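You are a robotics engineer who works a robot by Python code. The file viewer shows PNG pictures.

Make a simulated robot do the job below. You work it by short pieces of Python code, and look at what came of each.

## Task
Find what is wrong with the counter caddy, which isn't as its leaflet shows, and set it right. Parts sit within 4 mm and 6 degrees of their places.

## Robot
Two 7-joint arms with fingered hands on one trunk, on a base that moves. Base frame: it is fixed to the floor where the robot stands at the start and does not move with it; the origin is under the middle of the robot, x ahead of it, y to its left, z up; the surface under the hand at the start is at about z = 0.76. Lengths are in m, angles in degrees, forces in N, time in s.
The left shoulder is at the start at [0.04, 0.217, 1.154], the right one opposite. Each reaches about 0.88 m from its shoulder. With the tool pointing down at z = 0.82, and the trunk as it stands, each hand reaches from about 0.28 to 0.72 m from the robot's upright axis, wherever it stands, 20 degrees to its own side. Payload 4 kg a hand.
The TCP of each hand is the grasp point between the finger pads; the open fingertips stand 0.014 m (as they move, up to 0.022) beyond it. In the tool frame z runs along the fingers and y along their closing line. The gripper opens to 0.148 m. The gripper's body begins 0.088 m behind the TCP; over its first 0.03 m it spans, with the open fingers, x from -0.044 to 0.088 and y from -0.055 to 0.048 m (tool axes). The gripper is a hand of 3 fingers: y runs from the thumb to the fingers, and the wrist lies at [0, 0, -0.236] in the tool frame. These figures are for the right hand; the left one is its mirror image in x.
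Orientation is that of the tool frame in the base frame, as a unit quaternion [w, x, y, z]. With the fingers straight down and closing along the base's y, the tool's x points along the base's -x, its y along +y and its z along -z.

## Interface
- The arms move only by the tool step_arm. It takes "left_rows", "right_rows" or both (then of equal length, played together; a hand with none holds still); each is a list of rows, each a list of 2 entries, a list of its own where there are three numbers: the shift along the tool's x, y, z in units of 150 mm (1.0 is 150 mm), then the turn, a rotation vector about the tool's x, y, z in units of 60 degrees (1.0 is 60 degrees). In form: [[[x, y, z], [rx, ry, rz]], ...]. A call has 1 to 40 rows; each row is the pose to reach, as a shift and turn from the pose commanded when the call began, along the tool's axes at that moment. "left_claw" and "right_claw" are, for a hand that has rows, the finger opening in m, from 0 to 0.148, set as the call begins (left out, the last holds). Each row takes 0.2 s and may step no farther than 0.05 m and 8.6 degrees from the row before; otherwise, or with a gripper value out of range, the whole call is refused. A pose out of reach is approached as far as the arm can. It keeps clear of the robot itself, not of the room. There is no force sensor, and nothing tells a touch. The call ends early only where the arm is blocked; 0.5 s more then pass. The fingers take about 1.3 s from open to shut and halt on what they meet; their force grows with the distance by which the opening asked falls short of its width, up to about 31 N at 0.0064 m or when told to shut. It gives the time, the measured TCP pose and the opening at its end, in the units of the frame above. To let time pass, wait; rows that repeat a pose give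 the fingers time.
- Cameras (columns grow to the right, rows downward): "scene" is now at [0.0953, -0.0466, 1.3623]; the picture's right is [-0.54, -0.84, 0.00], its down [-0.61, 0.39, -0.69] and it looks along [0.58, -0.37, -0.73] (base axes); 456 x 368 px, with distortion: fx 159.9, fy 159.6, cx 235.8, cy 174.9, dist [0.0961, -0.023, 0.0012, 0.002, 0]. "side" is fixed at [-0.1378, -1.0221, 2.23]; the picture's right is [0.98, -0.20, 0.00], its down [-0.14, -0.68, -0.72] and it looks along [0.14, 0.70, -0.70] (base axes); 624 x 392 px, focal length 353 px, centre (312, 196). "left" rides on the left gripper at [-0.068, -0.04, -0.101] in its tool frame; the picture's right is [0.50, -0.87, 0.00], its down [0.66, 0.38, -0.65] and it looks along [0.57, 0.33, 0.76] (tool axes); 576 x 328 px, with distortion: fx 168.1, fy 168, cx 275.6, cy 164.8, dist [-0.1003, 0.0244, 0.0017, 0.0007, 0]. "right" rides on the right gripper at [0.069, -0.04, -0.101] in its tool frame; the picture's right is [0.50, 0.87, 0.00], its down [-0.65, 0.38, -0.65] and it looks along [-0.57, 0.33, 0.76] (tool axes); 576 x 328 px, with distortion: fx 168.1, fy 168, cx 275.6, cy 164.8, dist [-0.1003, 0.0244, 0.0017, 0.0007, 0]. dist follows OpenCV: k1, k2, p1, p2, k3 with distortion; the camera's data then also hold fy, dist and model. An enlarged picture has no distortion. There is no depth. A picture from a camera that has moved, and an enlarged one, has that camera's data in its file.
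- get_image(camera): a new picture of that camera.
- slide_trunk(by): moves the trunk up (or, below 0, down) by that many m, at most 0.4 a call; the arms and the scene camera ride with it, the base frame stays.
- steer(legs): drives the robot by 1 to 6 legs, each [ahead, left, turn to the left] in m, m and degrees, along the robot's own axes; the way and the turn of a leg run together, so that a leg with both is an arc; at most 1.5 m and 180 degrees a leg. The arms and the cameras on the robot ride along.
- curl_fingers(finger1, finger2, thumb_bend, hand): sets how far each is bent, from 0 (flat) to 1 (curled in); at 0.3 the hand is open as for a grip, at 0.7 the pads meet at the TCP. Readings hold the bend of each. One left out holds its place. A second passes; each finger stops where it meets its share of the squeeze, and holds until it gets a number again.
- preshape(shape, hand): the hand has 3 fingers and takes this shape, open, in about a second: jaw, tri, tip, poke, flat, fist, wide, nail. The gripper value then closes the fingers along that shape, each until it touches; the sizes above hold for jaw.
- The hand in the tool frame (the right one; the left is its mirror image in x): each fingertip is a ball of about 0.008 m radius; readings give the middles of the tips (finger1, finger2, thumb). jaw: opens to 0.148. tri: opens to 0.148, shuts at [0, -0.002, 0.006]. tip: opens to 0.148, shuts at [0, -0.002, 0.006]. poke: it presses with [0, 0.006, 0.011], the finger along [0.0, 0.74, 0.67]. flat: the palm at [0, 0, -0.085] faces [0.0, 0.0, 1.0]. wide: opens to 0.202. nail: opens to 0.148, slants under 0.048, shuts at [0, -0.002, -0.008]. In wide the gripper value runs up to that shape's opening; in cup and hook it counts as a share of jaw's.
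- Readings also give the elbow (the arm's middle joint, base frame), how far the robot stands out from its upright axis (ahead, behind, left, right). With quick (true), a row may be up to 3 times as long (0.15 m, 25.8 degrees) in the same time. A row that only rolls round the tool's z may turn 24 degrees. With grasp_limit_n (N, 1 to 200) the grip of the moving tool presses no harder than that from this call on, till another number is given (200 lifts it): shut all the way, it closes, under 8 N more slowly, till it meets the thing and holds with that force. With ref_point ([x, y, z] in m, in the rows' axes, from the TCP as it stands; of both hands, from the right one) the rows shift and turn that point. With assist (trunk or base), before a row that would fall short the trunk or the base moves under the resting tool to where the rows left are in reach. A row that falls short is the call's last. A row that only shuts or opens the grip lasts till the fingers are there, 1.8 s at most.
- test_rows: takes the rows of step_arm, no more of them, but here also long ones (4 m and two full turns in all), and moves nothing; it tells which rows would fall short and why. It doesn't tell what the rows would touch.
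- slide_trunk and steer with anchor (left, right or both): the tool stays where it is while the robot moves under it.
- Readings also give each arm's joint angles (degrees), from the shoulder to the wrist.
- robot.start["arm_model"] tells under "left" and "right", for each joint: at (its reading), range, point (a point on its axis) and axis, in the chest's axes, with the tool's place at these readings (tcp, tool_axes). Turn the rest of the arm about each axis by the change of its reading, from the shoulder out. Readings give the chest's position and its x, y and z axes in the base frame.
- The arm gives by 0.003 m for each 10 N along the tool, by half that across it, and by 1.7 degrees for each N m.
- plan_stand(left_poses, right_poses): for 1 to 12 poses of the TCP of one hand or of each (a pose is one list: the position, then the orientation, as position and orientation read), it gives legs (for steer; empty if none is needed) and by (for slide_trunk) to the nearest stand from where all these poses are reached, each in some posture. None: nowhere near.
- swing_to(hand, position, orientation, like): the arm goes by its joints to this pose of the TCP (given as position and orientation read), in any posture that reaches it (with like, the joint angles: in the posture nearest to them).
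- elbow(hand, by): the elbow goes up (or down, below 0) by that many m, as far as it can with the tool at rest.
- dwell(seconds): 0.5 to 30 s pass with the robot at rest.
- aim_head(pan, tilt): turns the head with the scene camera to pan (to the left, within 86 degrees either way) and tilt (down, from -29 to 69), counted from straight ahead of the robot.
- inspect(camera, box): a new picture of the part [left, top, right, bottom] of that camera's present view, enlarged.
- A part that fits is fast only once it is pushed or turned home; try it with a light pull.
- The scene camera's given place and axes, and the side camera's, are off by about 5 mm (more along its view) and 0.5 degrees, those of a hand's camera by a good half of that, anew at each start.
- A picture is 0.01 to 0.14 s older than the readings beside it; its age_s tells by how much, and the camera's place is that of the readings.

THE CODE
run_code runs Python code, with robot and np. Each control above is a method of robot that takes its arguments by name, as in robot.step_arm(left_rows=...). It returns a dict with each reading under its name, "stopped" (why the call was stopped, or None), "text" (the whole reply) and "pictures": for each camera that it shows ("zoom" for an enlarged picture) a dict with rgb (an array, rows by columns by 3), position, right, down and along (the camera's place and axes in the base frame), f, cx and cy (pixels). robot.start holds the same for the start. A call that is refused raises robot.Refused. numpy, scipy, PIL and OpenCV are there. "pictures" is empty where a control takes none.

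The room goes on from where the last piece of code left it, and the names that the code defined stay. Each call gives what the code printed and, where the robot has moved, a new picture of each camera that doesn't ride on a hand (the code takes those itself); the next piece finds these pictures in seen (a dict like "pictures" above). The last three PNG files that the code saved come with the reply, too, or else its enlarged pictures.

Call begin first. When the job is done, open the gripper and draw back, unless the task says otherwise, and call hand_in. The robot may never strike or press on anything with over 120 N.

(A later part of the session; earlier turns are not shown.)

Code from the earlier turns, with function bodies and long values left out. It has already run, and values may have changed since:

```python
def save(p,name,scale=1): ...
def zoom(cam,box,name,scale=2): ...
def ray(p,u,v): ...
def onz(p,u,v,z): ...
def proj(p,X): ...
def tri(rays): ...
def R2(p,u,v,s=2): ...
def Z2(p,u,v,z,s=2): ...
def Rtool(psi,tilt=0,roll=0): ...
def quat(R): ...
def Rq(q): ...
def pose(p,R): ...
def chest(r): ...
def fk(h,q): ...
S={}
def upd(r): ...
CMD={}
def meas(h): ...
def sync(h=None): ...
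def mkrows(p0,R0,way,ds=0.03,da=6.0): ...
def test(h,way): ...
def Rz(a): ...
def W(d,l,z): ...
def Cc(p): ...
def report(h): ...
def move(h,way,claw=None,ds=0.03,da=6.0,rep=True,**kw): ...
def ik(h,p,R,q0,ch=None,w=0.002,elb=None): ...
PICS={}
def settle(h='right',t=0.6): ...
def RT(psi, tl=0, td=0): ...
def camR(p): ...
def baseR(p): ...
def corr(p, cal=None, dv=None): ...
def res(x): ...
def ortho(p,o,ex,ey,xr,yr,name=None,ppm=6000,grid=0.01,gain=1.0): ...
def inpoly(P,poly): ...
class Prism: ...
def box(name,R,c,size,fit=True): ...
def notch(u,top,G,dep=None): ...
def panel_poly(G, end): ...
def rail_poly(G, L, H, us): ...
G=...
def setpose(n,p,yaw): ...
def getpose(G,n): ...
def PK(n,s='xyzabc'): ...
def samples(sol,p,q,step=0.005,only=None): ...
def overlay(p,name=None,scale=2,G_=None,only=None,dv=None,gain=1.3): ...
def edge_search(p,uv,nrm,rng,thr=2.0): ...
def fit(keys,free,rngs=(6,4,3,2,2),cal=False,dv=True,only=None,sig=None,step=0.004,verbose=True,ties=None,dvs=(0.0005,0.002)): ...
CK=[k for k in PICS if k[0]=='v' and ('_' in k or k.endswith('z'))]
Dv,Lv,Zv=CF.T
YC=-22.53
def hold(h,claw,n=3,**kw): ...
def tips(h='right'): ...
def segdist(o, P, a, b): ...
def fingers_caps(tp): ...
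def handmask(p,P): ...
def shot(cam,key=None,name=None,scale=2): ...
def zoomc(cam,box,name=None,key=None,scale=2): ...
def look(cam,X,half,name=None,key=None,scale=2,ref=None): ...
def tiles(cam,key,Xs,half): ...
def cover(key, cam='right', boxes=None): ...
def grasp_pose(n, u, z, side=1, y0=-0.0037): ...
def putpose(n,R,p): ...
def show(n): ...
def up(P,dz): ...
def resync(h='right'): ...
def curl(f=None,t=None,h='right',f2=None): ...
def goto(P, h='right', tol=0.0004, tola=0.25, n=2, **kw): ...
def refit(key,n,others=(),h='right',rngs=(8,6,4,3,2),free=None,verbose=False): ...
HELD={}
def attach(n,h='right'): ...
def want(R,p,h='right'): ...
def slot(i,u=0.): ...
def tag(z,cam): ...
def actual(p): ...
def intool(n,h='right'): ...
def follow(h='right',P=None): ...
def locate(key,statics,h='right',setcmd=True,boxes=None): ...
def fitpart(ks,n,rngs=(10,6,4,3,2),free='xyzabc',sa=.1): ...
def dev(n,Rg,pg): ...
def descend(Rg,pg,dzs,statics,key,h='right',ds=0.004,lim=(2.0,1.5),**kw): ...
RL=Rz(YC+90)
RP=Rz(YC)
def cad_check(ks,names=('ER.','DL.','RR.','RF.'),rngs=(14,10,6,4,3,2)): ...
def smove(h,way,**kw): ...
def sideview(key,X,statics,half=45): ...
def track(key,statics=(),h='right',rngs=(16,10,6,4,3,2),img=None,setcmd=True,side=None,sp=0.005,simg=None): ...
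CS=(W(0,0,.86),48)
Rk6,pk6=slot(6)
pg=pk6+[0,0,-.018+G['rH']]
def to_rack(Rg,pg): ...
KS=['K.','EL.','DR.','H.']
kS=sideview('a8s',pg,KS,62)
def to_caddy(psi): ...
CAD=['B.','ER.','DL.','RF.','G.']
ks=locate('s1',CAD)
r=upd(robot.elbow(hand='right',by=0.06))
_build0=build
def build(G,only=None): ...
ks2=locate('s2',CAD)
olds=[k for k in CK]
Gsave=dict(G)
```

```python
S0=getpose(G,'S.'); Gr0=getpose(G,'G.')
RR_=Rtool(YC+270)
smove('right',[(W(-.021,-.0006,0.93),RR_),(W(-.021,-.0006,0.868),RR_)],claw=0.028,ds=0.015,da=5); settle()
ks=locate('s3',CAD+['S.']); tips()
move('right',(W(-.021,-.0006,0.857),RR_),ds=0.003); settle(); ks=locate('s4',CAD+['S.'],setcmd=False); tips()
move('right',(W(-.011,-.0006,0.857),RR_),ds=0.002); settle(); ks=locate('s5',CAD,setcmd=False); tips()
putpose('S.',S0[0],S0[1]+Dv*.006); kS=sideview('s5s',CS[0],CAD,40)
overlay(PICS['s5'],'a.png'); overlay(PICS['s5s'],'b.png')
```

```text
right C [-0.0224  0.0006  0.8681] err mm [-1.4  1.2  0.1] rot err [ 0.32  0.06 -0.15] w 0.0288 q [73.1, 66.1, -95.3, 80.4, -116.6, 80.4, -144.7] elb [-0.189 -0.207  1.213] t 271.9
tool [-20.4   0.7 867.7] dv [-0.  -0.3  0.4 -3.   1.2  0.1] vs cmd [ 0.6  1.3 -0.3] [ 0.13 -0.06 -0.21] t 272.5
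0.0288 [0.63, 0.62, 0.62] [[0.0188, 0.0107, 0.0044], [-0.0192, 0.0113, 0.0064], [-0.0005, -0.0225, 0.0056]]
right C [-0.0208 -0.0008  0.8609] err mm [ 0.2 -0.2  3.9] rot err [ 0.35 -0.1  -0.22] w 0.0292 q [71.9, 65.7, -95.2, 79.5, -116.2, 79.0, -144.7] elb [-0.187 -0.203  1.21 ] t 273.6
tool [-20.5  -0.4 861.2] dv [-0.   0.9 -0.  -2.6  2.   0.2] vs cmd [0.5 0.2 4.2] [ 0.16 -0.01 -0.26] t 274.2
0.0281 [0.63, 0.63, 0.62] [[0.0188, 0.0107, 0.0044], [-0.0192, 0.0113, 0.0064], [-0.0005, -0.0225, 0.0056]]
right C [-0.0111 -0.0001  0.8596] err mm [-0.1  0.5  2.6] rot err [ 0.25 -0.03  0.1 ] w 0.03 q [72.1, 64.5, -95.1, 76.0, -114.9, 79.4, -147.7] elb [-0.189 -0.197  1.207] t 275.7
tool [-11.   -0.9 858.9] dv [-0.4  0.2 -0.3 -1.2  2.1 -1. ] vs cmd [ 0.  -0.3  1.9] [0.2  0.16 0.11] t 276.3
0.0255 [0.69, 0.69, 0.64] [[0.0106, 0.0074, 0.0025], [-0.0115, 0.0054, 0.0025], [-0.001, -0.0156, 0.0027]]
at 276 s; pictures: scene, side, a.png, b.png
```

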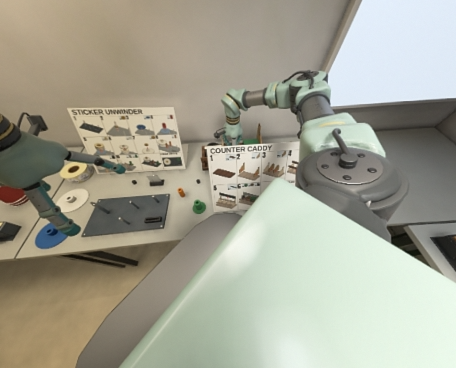

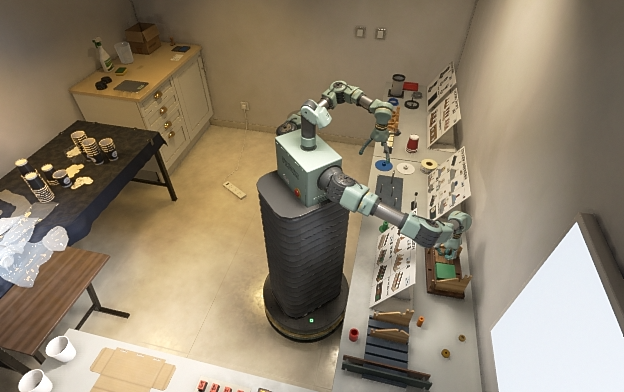

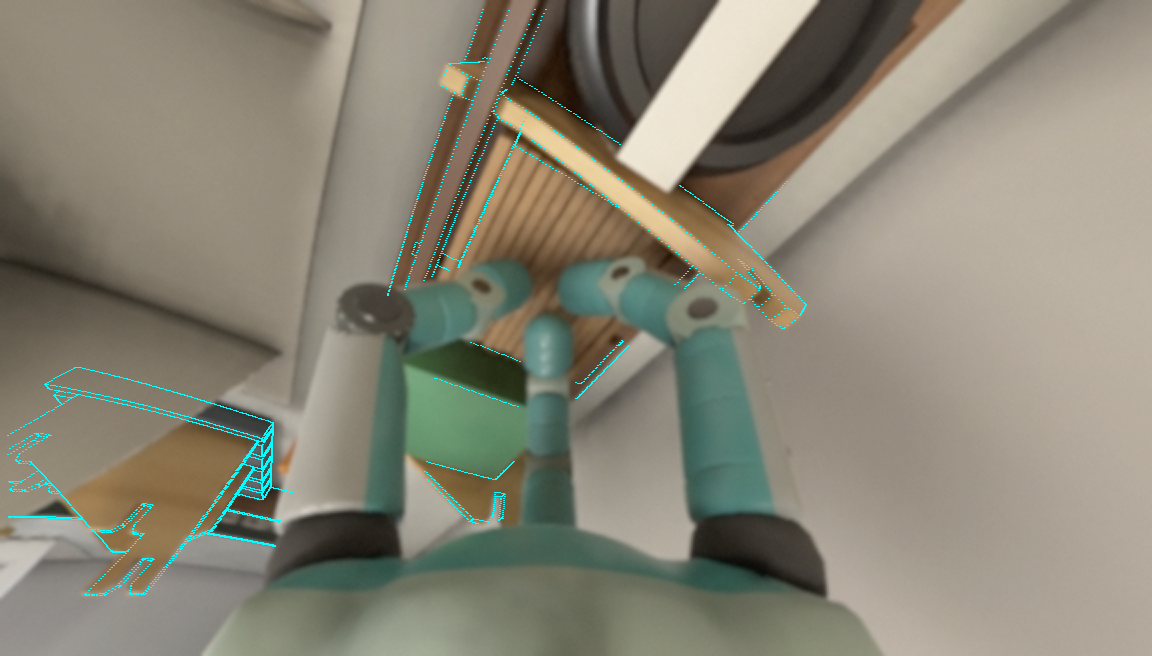

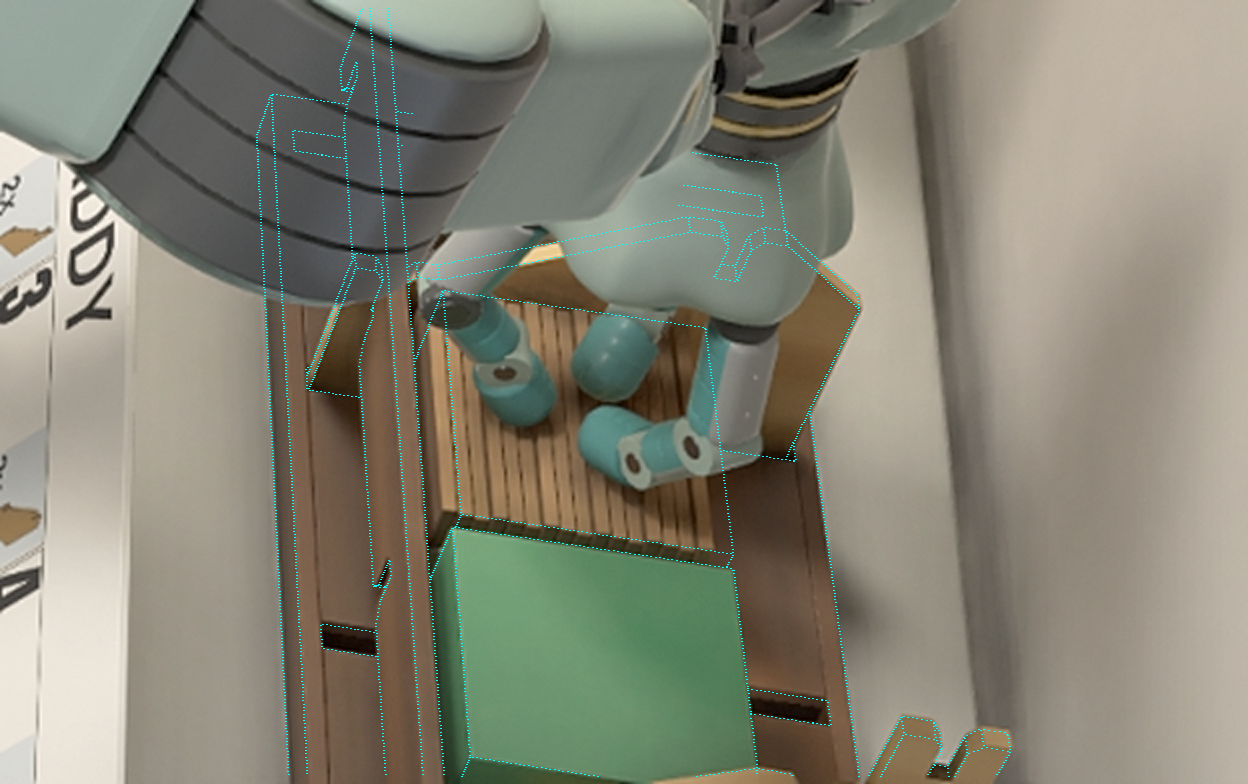

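```python
def fitS(key,guess=None,rngs=(10,6,4,3,2)):
    ks=locate(key,CAD,setcmd=False); kS=sideview(key+'s',CS[0],CAD,40)
    if guess is not None: putpose('S.',S0[0],S0[1]+Dv*guess)
    fit(ks+[kS],PK('S.','xyc'),rngs=rngs,dv=False,only=['S.'],verbose=False); show('S.'); tips()
move('right',(W(-.003,-.0006,0.857),RR_),ds=0.002); settle(); fitS('s6',0.002,(5,3,2))
overlay(PICS['s6'],'a.png'); overlay(PICS['s6s'],'b.png')
```

```text
right C [-0.0043  0.0004  0.8622] err mm [-1.3  1.   5.2] rot err [0.29 0.22 0.1 ] w 0.0299 q [72.3, 63.7, -95.0, 73.4, -114.1, 79.9, -150.0] elb [-0.184 -0.189  1.204] t 277.7
tool [ -4.2  -0.7 861.8] dv [-0.1  0.  -0.3 -1.5  2.6  1.6] vs cmd [-1.2 -0.1  4.8] [0.11 0.31 0.1 ] t 278.3
S. [-13.9  -0.  845.7] roll,pitch,yaw [ 0.    0.   -0.16]
0.0283 [0.62, 0.62, 0.62] [[0.0191, 0.0107, 0.0056], [-0.0201, 0.0111, 0.0056], [0.0008, -0.0238, 0.006]]
at 278 s; pictures: scene, side, a.png, b.png
```

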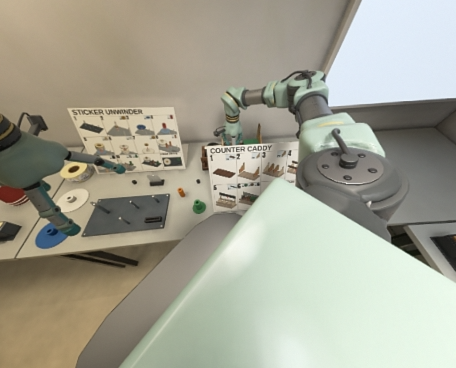

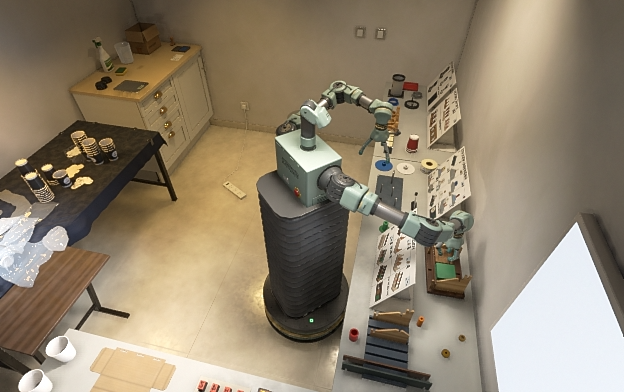

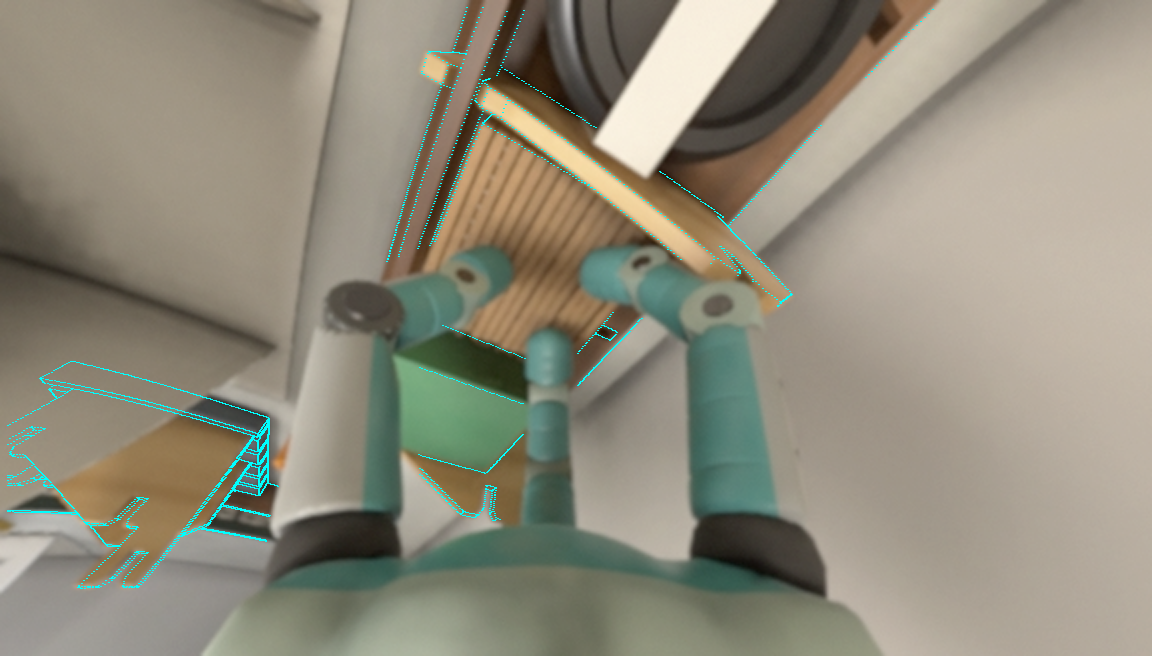

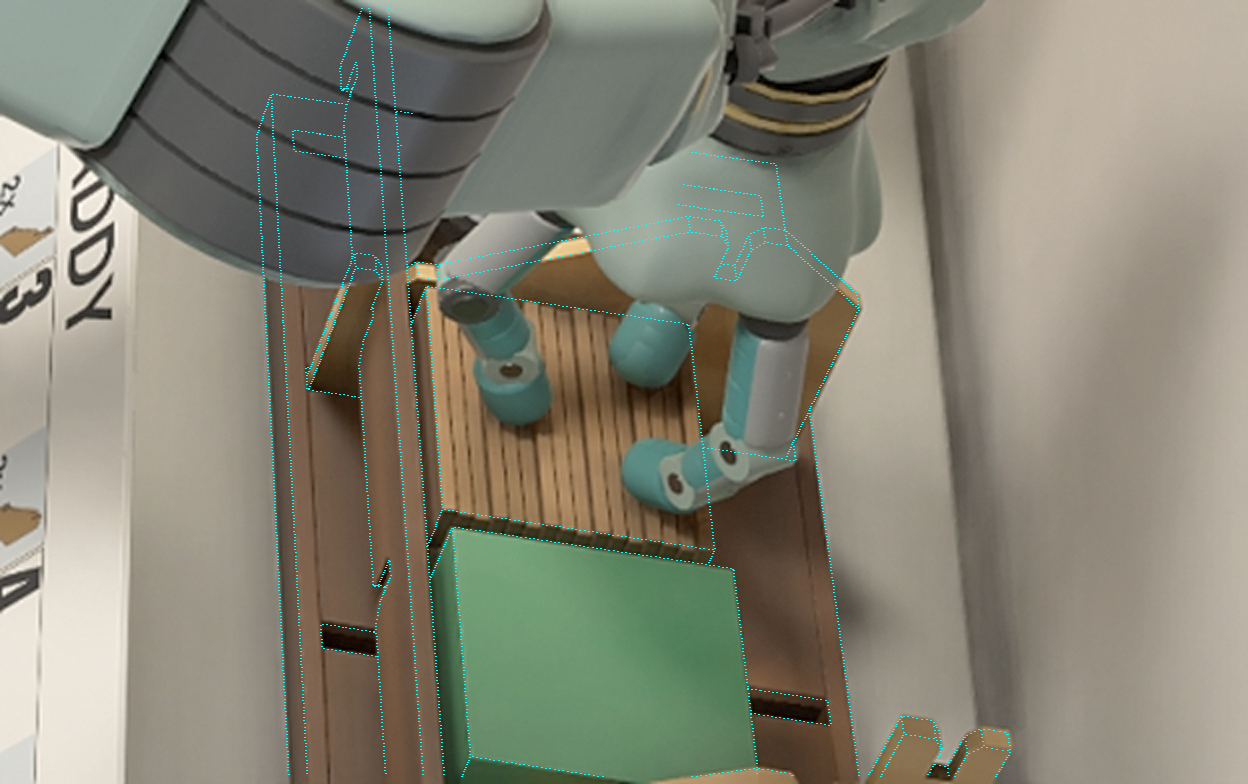

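```python
move('right',(W(-.004,-.0006,0.872),RR_),ds=0.005); 
curl(0.635,0.635)
move('right',(W(-.025,-.0006,0.868),RR_),ds=0.008); settle(); ks=locate('s7',CAD+['S.'])
move('right',(W(-.025,-.0006,0.8595),RR_),ds=0.003); settle(); ks=locate('s7',CAD+['S.'],setcmd=False); tips()
move('right',(W(-.013,-.0006,0.8595),RR_),ds=0.002); settle(); fitS('s8',0.006)
overlay(PICS['s8s'],'b.png')
```

```text
right C [-0.0037 -0.001   0.8726] err mm [ 0.3 -0.4  0.6] rot err [0.16 0.03 0.1 ] w 0.028 q [73.9, 64.7, -95.2, 75.5, -115.2, 81.4, -149.2] elb [-0.188 -0.197  1.212] t 279.5
0.0209 [0.63, 0.63, 0.63] [[0.0182, 0.0096, 0.006], [-0.0181, 0.0113, 0.0056], [0.0, -0.021, 0.0057]]
right C [-0.0259 -0.0001  0.8683] err mm [-0.9  0.5  0.3] rot err [0.16 0.03 0.2 ] w 0.0209 q [72.9, 66.6, -95.3, 81.8, -117.0, 80.4, -144.2] elb [-0.191 -0.207  1.212] t 281.5
tool [-25.5  -1.2 868.5] dv [-0.1  0.2  0.4 -2.2  1.3 -1.2] vs cmd [-0.5 -0.6  0.5] [0.04 0.11 0.09] t 282.1
right C [-0.0249 -0.0008  0.8614] err mm [ 0.1 -0.2  1.9] rot err [ 0.19 -0.13  0.2 ] w 0.0207 q [72.0, 66.0, -95.2, 80.6, -116.6, 79.2, -144.3] elb [-0.189 -0.204  1.208] t 283.4
tool [-24.4  -0.4 861.2] dv [ 0.3  0.1  0.2 -1.9  1.6 -1.1] vs cmd [0.6 0.2 1.7] [-0.01  0.03  0.08] t 284.0
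0.0227 [0.63, 0.63, 0.63] [[0.0171, 0.0126, 0.0064], [-0.0182, 0.0105, 0.0063], [0.0, -0.021, 0.0057]]
right C [-0.0131 -0.0003  0.8611] err mm [-0.1  0.3  1.6] rot err [ 0.25 -0.03  0.2 ] w 0.0222 q [72.1, 64.8, -95.0, 76.9, -115.3, 79.5, -147.2] elb [-0.189 -0.198  1.208] t 285.8
tool [-13.    0.  861.8] dv [ 0.1  0.8  0.  -1.1  1.7 -1.1] vs cmd [-0.   0.6  2.3] [ 0.19 -0.    0.12] t 286.4
S. [ -8.3   0.9 845.7] roll,pitch,yaw [0.   0.   1.13]
0.0227 [0.63, 0.63, 0.63] [[0.0173, 0.0116, 0.0073], [-0.0176, 0.0094, 0.0051], [0.0002, -0.0219, 0.0062]]
at 286 s; pictures: scene, side, b.png
```

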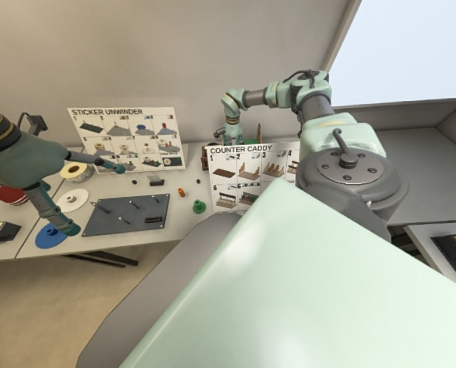

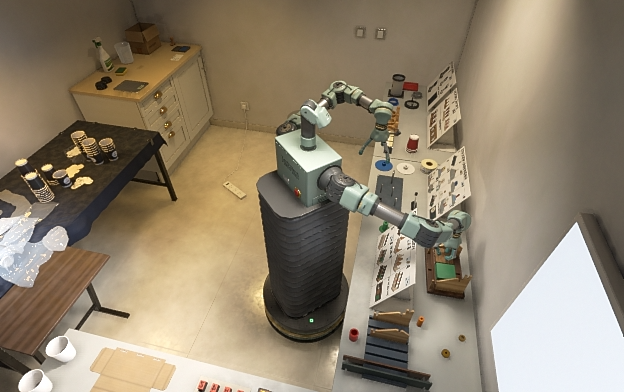

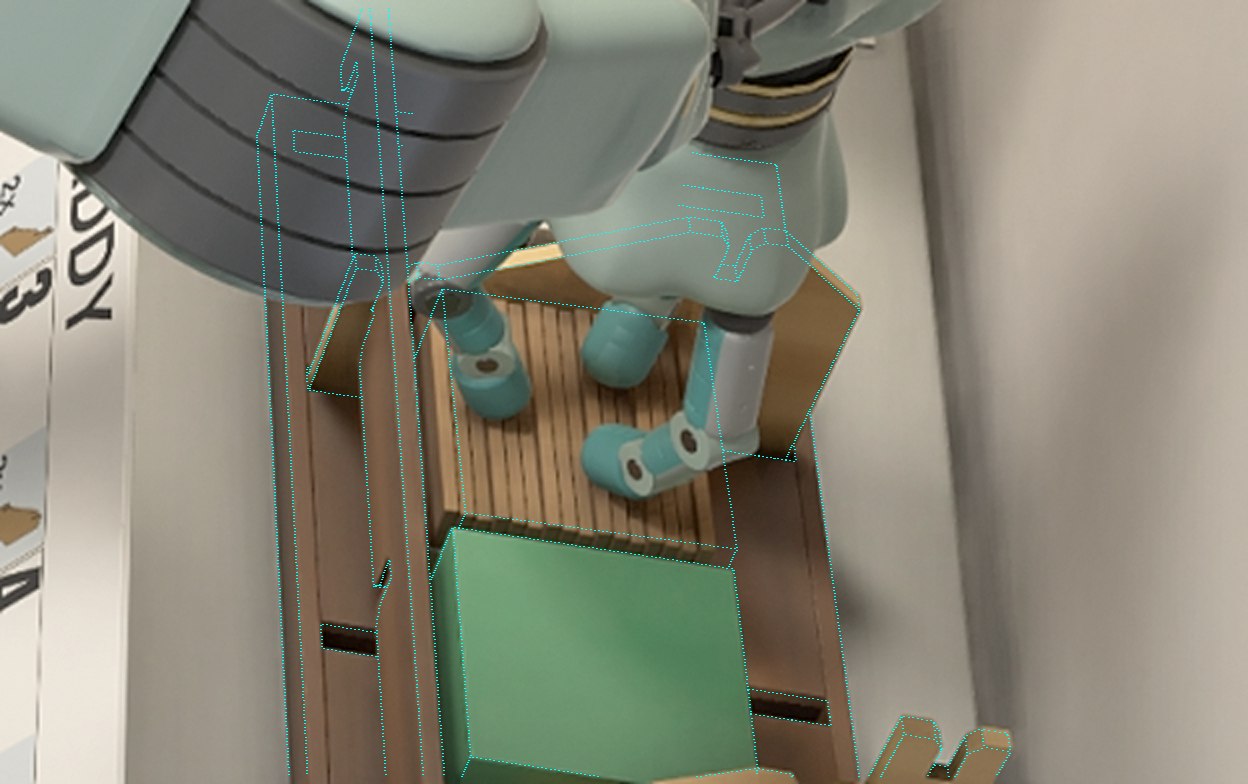

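```python
move('right',(W(-.013,-.0006,0.95),RR_),ds=0.015); settle()
putpose('S.',S0[0],S0[1]+Dv*.0008); fitS('s9',None,(3,2))
curl(0.635,0.3); curl(0.85,0.3); curl(1.0,0.3); 
z=look('side',CMD['right'][0]+[0,0,.03],35,'a.png')
curl(1.0,0.2); z=look('side',CMD['right'][0]+[0,0,.03],35,'b.png'); shot('right',None,'c.png')
```

```text
right C [-0.0145 -0.      0.9505] err mm [-1.5  0.6  0.5] rot err [0.16 0.03 0.2 ] w 0.0218 q [83.6, 68.9, -95.4, 83.9, -119.1, 93.3, -150.4] elb [-0.191 -0.216  1.244] t 288.2
tool [-13.4  -0.4 949.5] dv [ 0.7  0.4 -0.3 -2.2  0.8 -1.5] vs cmd [-0.4  0.2 -0.5] [-0.01 -0.01  0.09] t 288.8
S. [-13.6  -0.  845.7] roll,pitch,yaw [0.   0.   0.09]
0.0218 [0.63, 0.63, 0.63] [[0.0179, 0.0098, 0.0065], [-0.0179, 0.0102, 0.0058], [0.0002, -0.0219, 0.0062]]
0.0598 [0.63, 0.63, 0.47] [[0.0179, 0.0098, 0.0065], [-0.0179, 0.0102, 0.0058], [0.0002, -0.0631, 0.008]]
0.0643 [0.74, 0.73, 0.32] [[0.0049, -0.0011, -0.002], [-0.0067, -0.0015, -0.0017], [-0.0006, -0.0798, 0.0069]]
0.0703 [0.74, 0.74, 0.3] [[0.0053, -0.0027, -0.0023], [-0.0067, -0.0015, -0.0017], [-0.0008, -0.0872, 0.005]]
0.0775 [0.74, 0.74, 0.23] [[0.0053, -0.0027, -0.0023], [-0.0067, -0.0015, -0.0017], [0.0002, -0.0941, 0.0002]]
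at 294 s; pictures: scene, side, a.png, b.png, c.png
```

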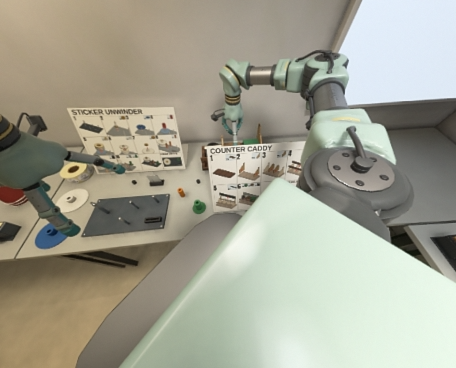

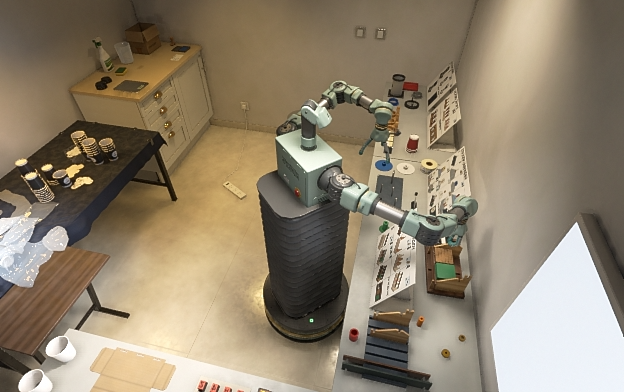

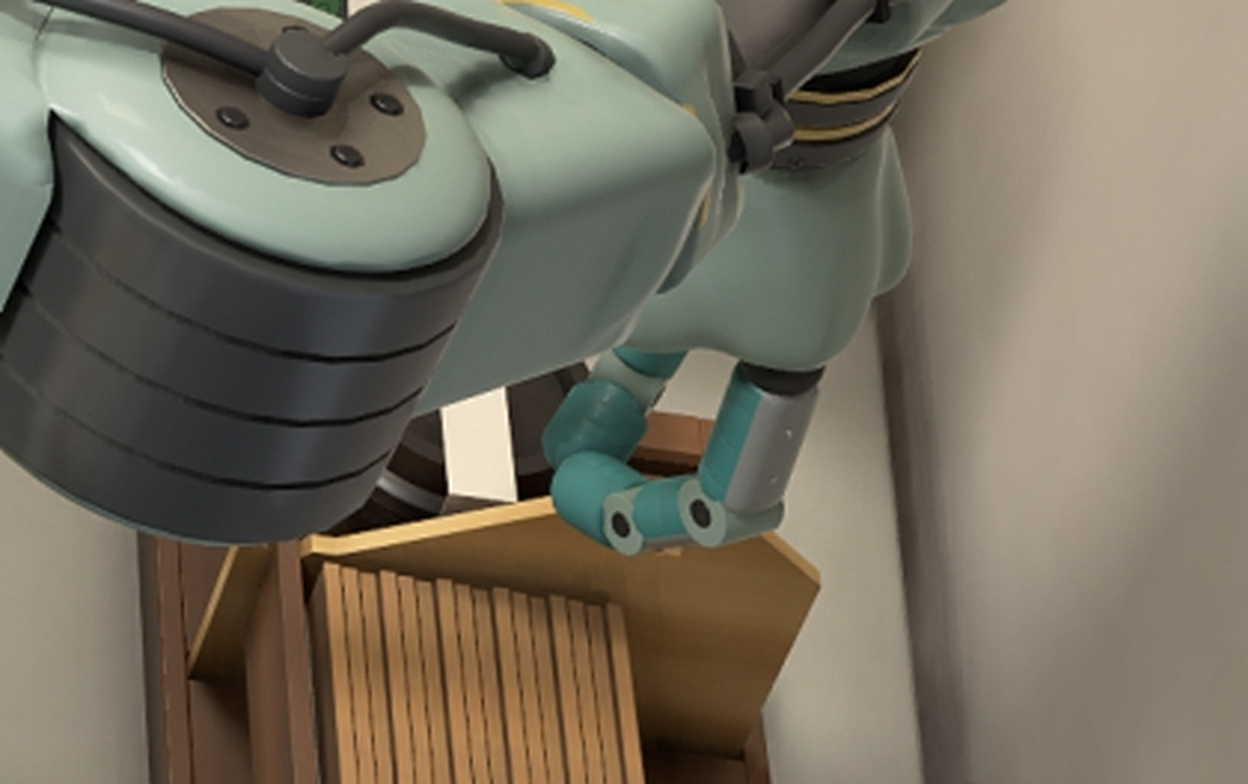

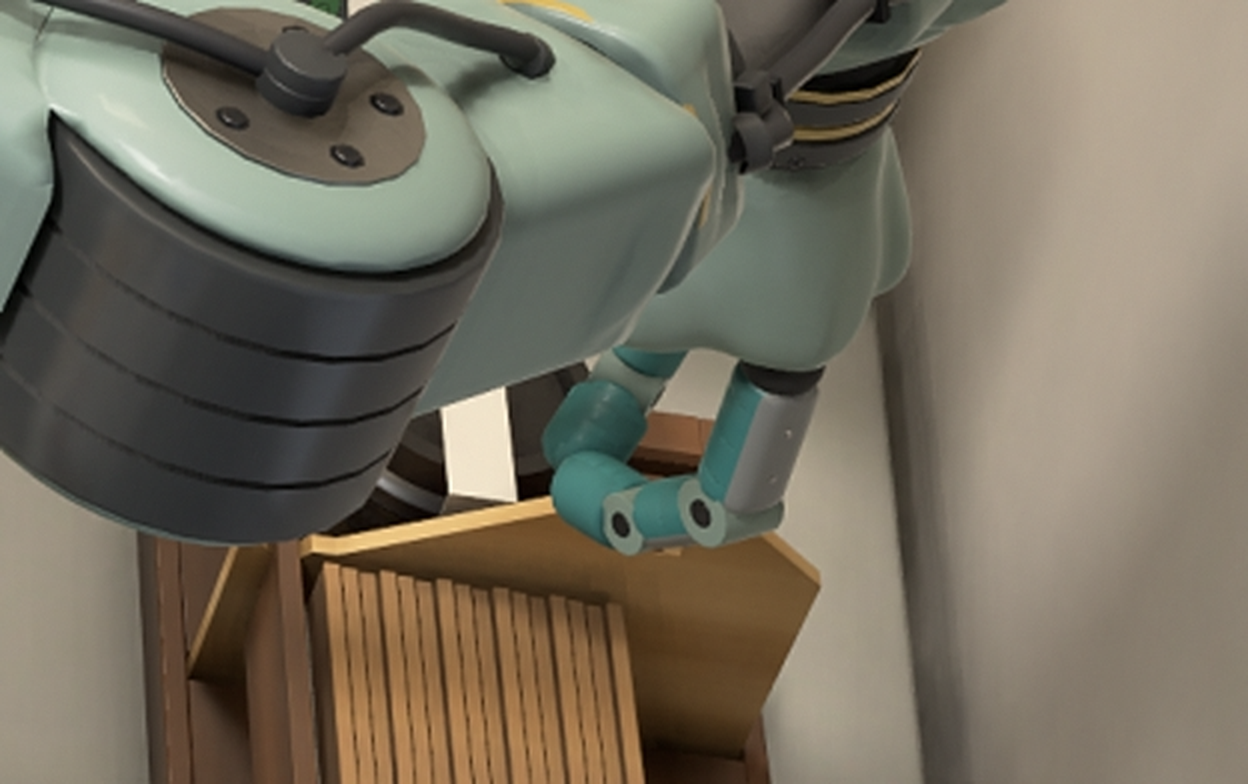

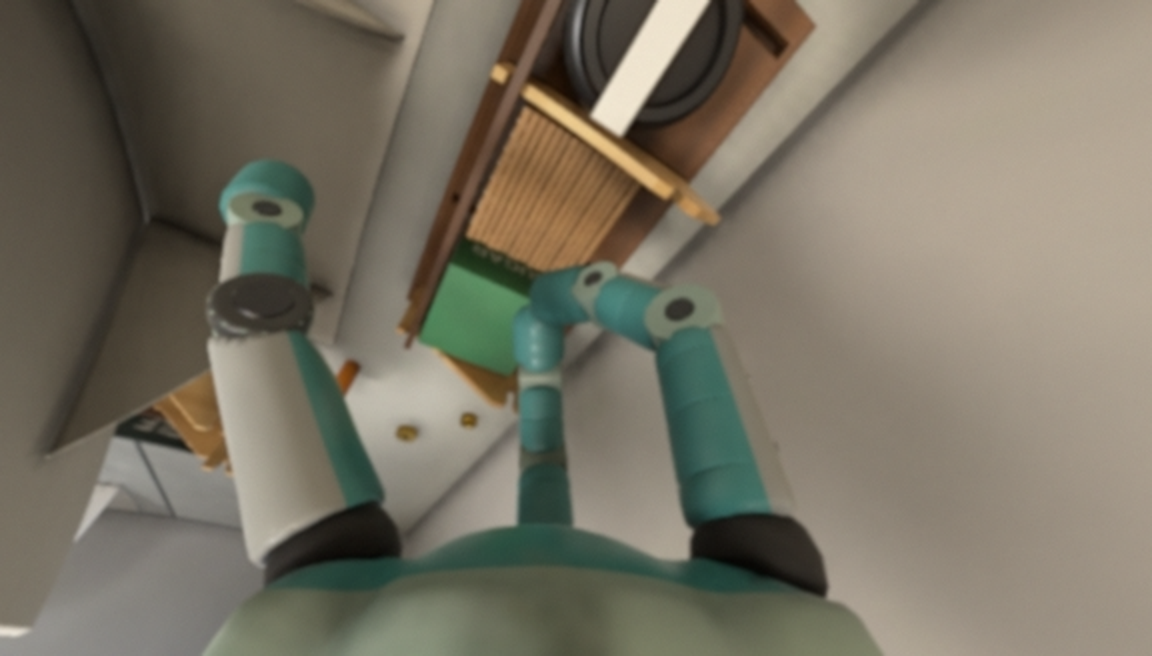

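```python
curl(0.72,None); ty,tz=S['right_fingertips'][2][1:]
d0=-.046-ty; zc=.8456+.008+tz
smove('right',[(W(d0,0,0.90),RR_),(W(d0,0,zc+.007),RR_)],ds=0.012); settle(); ks=locate('s10',CAD+['S.']); tips()
move('right',(W(d0,0,zc-.003),RR_),ds=0.003); settle(); ks=locate('s10',CAD+['S.'],setcmd=False); tips()
move('right',(W(d0+.014,0,zc-.003),RR_),ds=0.002); settle(); ks=locate('s11',CAD,setcmd=False); tips()
kS=sideview('s11s',CS[0],CAD,40); overlay(PICS['s11'],'a.png'); overlay(PICS['s11s'],'b.png')
```

```text
0.0838 [0.71, 0.71, 0.28] [[0.0074, 0.0022, 0.0047], [-0.0071, 0.0032, 0.004], [-0.0005, -0.0956, 0.0]]
right C [ 0.0491 -0.0006  0.8612] err mm [-0.5 -0.6  0.6] rot err [0.16 0.03 0.1 ] w 0.0873 q [72.5, 56.6, -93.5, 54.0, -110.6, 82.1, -163.8] elb [-0.174 -0.147  1.196] t 298.6
tool [ 48.9  -0.3 861.5] dv [ 0.3  0.6  0.4 -0.8 -0.2 -0.8] vs cmd [-0.7 -0.3  0.9] [0.16 0.04 0.13] t 299.2
0.0873 [0.71, 0.71, 0.22] [[0.0074, 0.0022, 0.0047], [-0.0071, 0.0032, 0.004], [-0.0004, -0.1002, -0.0035]]
right C [ 0.0505 -0.0005  0.8496] err mm [ 0.9 -0.5 -1. ] rot err [0.29 0.22 0.1 ] w 0.0881 q [71.1, 55.4, -93.1, 51.7, -109.7, 81.0, -164.8] elb [-0.178 -0.141  1.192] t 300.5
tool [ 49.8  -0.2 849.6] dv [-0.2  0.6  0.4 -1.5  0.4 -0. ] vs cmd [ 0.2 -0.2 -1. ] [0.14 0.14 0.1 ] t 301.1
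0.0889 [0.71, 0.71, 0.21] [[0.0074, 0.0022, 0.0047], [-0.0071, 0.0032, 0.004], [0.0005, -0.1006, -0.003]]
right C [ 0.064  -0.0006  0.8499] err mm [ 0.4 -0.6 -0.7] rot err [0.29 0.22 0.1 ] w 0.0879 q [71.2, 52.2, -92.9, 43.7, -108.2, 81.9, -170.2] elb [-0.177 -0.124  1.186] t 303.1
tool [ 64.1   0.3 849.9] dv [ 0.   0.3  0.1 -0.5 -0.5  0.2] vs cmd [ 0.5  0.3 -0.7] [0.21 0.16 0.15] t 303.7
0.0879 [0.71, 0.71, 0.24] [[0.0074, 0.0022, 0.0047], [-0.0071, 0.0032, 0.004], [0.0004, -0.0992, -0.0031]]
at 304 s; pictures: scene, side, a.png, b.png
```

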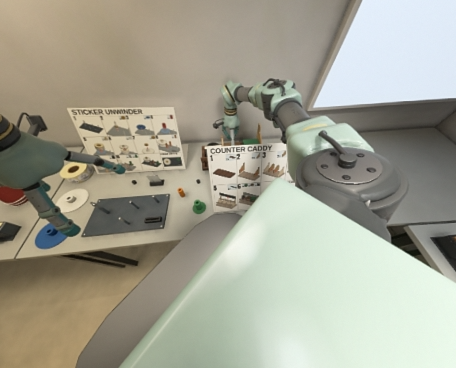

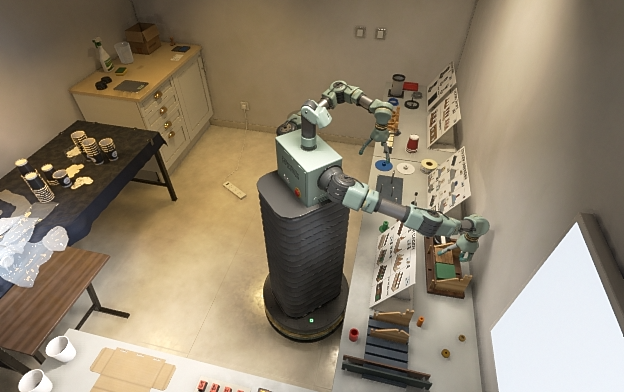

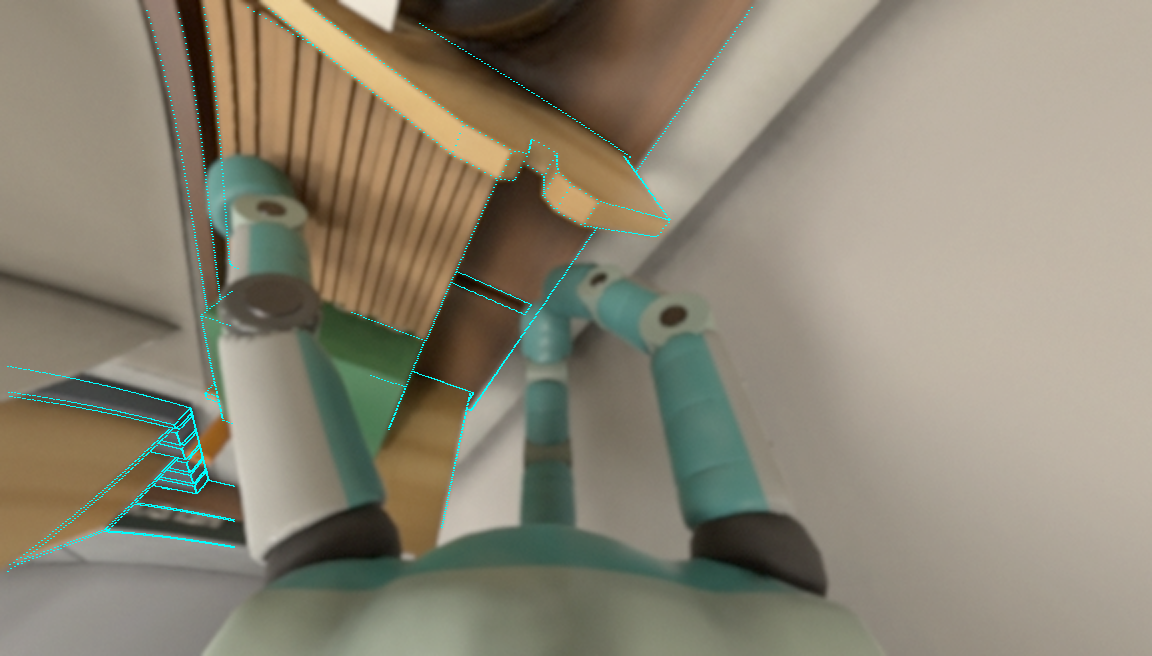

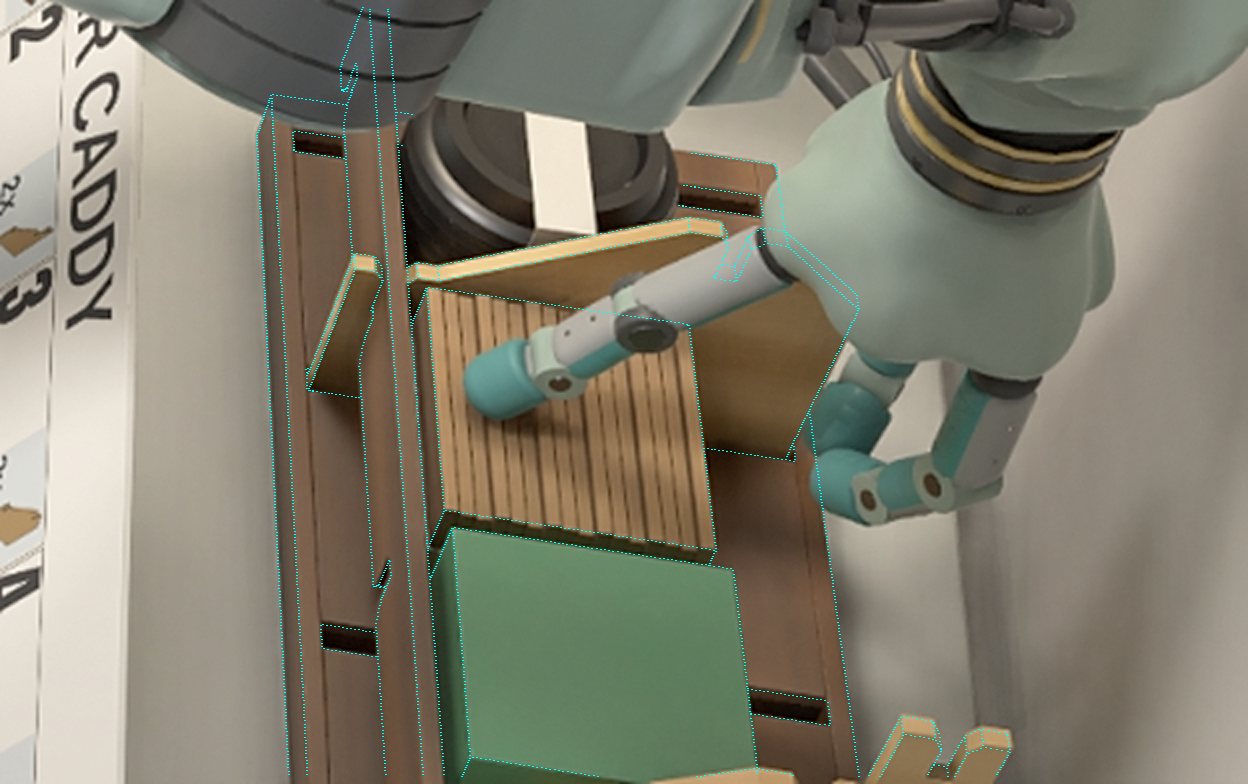

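```python
move('right',[(W(.063,0,.858),RR_),(W(.049,0,.858),RR_)],ds=0.006,rep=False)
move('right',(W(.049,0,.845),RR_),ds=0.003); settle(); tips(); report('right')
move('right',(W(.063,0,.845),RR_),ds=0.002); settle(); ks=locate('s11',CAD,setcmd=False); tips()
kS=sideview('s11s',CS[0],CAD,40); overlay(PICS['s11'],'a.png'); overlay(PICS['s11s'],'b.png')
```

```text
right C [0.0485 0.0016 0.8479] err mm [-0.5  1.6  2.9] rot err [0.22 0.95 0.1 ] w 0.0872 q [70.9, 54.6, -93.1, 50.1, -108.9, 81.5, -166.1] elb [-0.176 -0.135  1.185] t 306.9
0.0921 [0.71, 0.71, 0.29] [[0.0074, 0.0022, 0.0047], [-0.0071, 0.0032, 0.004], [-0.0003, -0.1038, -0.0059]]
right C [0.0498 0.0005 0.8447] err mm [ 0.8  0.5 -0.3] rot err [0.35 0.73 0.1 ] w 0.0921 q [70.6, 54.6, -93.1, 50.1, -108.9, 81.0, -165.8] elb [-0.175 -0.138  1.187] t 307.5
right C [0.0617 0.0003 0.846 ] err mm [-1.3  0.3  1. ] rot err [ 0.1   0.76 -0.06] w 0.0902 q [70.8, 51.6, -93.0, 42.6, -107.6, 82.2, -170.9] elb [-0.175 -0.117  1.183] t 309.5
tool [ 61.3   0.3 846.2] dv [-0.4  0.7  0.1 -0.4  0.1  0. ] vs cmd [-1.7  0.3  1.2] [ 0.08  0.81 -0.01] t 310.1
0.0902 [0.71, 0.71, 0.26] [[0.0074, 0.0022, 0.0047], [-0.0071, 0.0032, 0.004], [-0.0002, -0.1022, -0.0044]]
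at 310 s; pictures: scene, side, a.png, b.png
```

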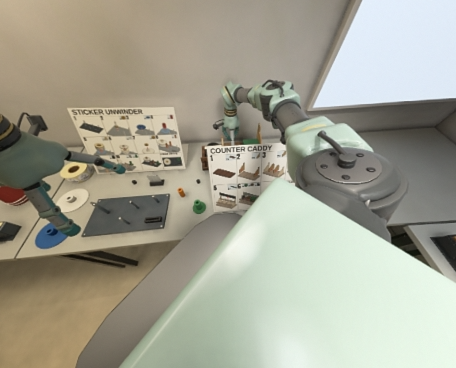

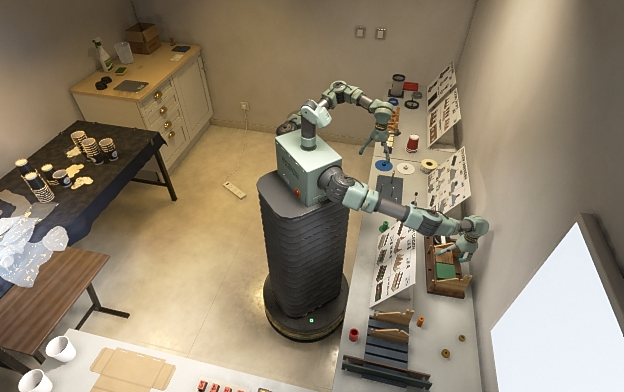

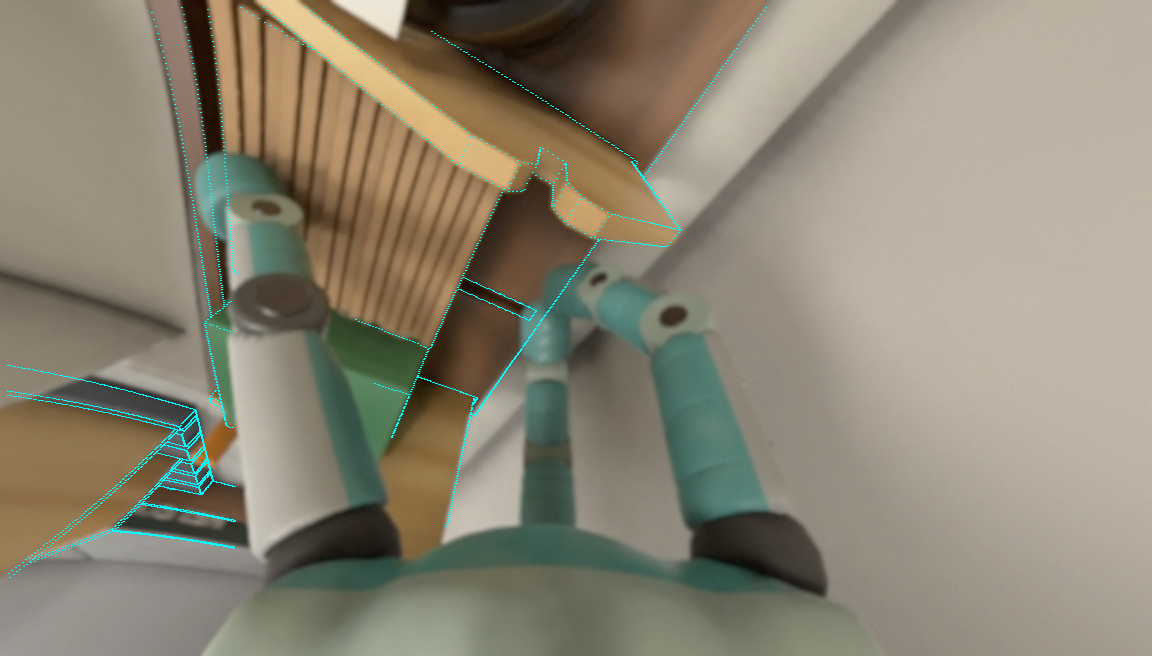

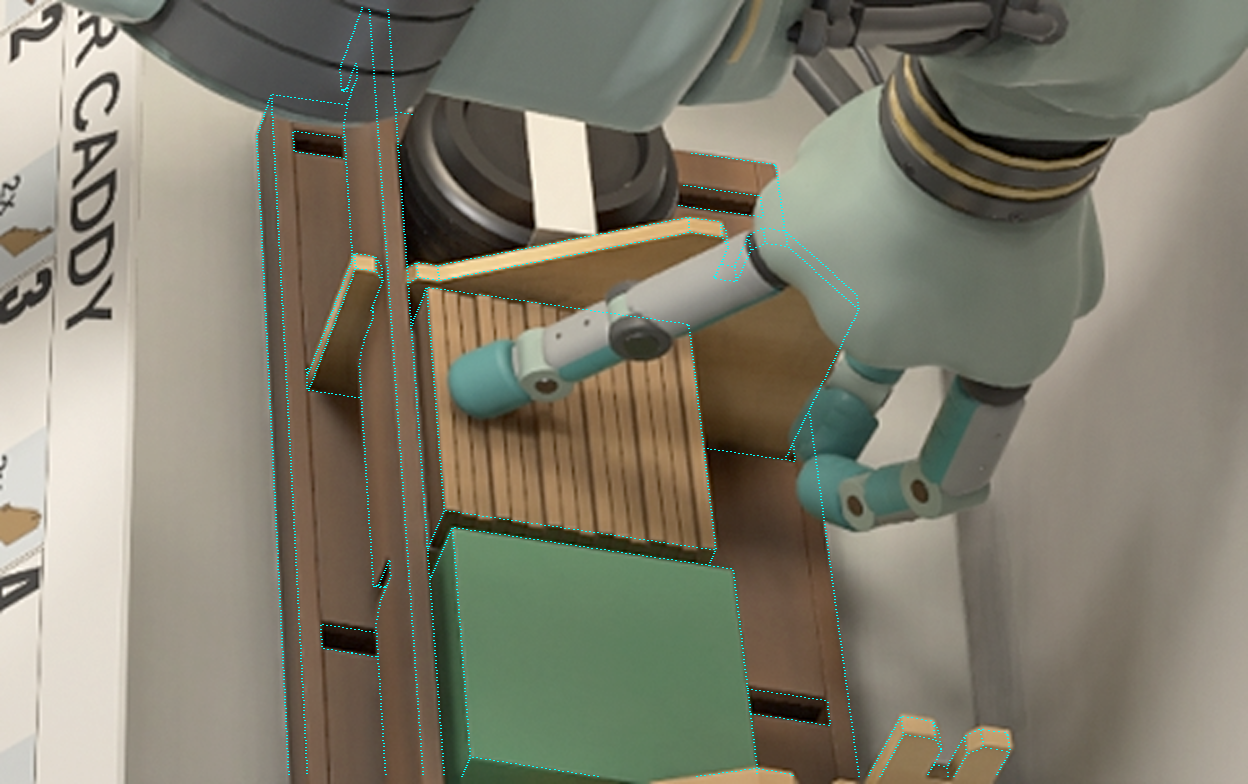

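```python
move('right',[(W(.061,0,.86),RR_),(W(.03,0,.89),RR_)],ds=0.008,rep=False)
curl(None,0.34); settle(t=1); tips(); ty,tz=S['right_fingertips'][2][1:]
curl(0.76,None)
d0=-.036-ty; zc=.8456+.008+tz; print(d0,zc)
move('right',[(W(d0,0,zc+.006),RR_)],ds=0.01); settle(); ks=locate('s10',CAD+['S.']); tips()
move('right',(W(d0,0,zc-.008),RR_),ds=0.003); settle(); ks=locate('s10',CAD+['S.'],setcmd=False); tips()
move('right',(W(d0+.016,0,zc-.008),RR_),ds=0.002); settle(); ks=locate('s11',CAD,setcmd=False); tips()
kS=sideview('s11s',CS[0],CAD,40); overlay(PICS['s11'],'a.png'); overlay(PICS['s11s'],'b.png')
```

```text
0.0672 [0.71, 0.71, 0.35] [[0.0074, 0.0022, 0.0047], [-0.0071, 0.0032, 0.004], [-0.0011, -0.0793, 0.0052]]
0.0668 [0.71, 0.71, 0.35] [[0.0074, 0.0022, 0.0047], [-0.0071, 0.0032, 0.004], [-0.0011, -0.0793, 0.0052]]
0.0638 [0.72, 0.72, 0.35] [[0.0061, 0.0001, 0.0018], [-0.0062, 0.0005, 0.0022], [-0.0011, -0.0793, 0.0052]]
0.0433 0.8588
right C [ 0.0435 -0.001   0.8648] err mm [ 0.2 -1.   0. ] rot err [ 0.    0.   -0.06] w 0.0638 q [73.0, 57.5, -94.0, 56.7, -111.1, 82.1, -161.9] elb [-0.176 -0.154  1.199] t 316.2
tool [ 44.1   0.4 864.1] dv [ 0.   1.1 -0.1 -1.7  0.7  0.5] vs cmd [ 0.8  0.4 -0.7] [-0.05 -0.08  0.01] t 316.8
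0.0638 [0.72, 0.72, 0.35] [[0.0061, 0.0001, 0.0018], [-0.0062, 0.0005, 0.0022], [-0.0011, -0.0793, 0.0052]]
right C [ 0.0443 -0.      0.8548] err mm [ 1. -0.  4.] rot err [ 0.29  1.05 -0.06] w 0.0697 q [71.9, 56.2, -93.7, 53.6, -109.6, 82.1, -164.2] elb [-0.177 -0.144  1.194] t 318.3
tool [ 42.4   0.6 856.9] dv [-0.5  0.2 -0.9 -2.3  2.7  0.8] vs cmd [-0.9  0.6  6.1] [0.1  1.3  0.04] t 319.2
0.0648 [0.72, 0.72, 0.33] [[0.0061, 0.0001, 0.0018], [-0.0062, 0.0005, 0.0022], [0.0006, -0.0798, 0.007]]
right C [0.0563 0.0011 0.8533] err mm [-3.   1.1  2.5] rot err [ 0.19  1.11 -0.06] w 0.0671 q [71.8, 53.1, -93.6, 46.0, -108.2, 82.9, -169.2] elb [-0.175 -0.128  1.19 ] t 321.4
tool [ 56.7   1.  854.9] dv [-0.3  0.7 -0.2 -0.7 -0.1  0.2] vs cmd [-2.6  1.   4.1] [ 0.27  1.3  -0.  ] t 322.1
0.0683 [0.72, 0.72, 0.32] [[0.0061, 0.0001, 0.0018], [-0.0062, 0.0005, 0.0022], [0.0003, -0.0832, 0.0052]]
at 322 s; pictures: scene, side, a.png, b.png
```

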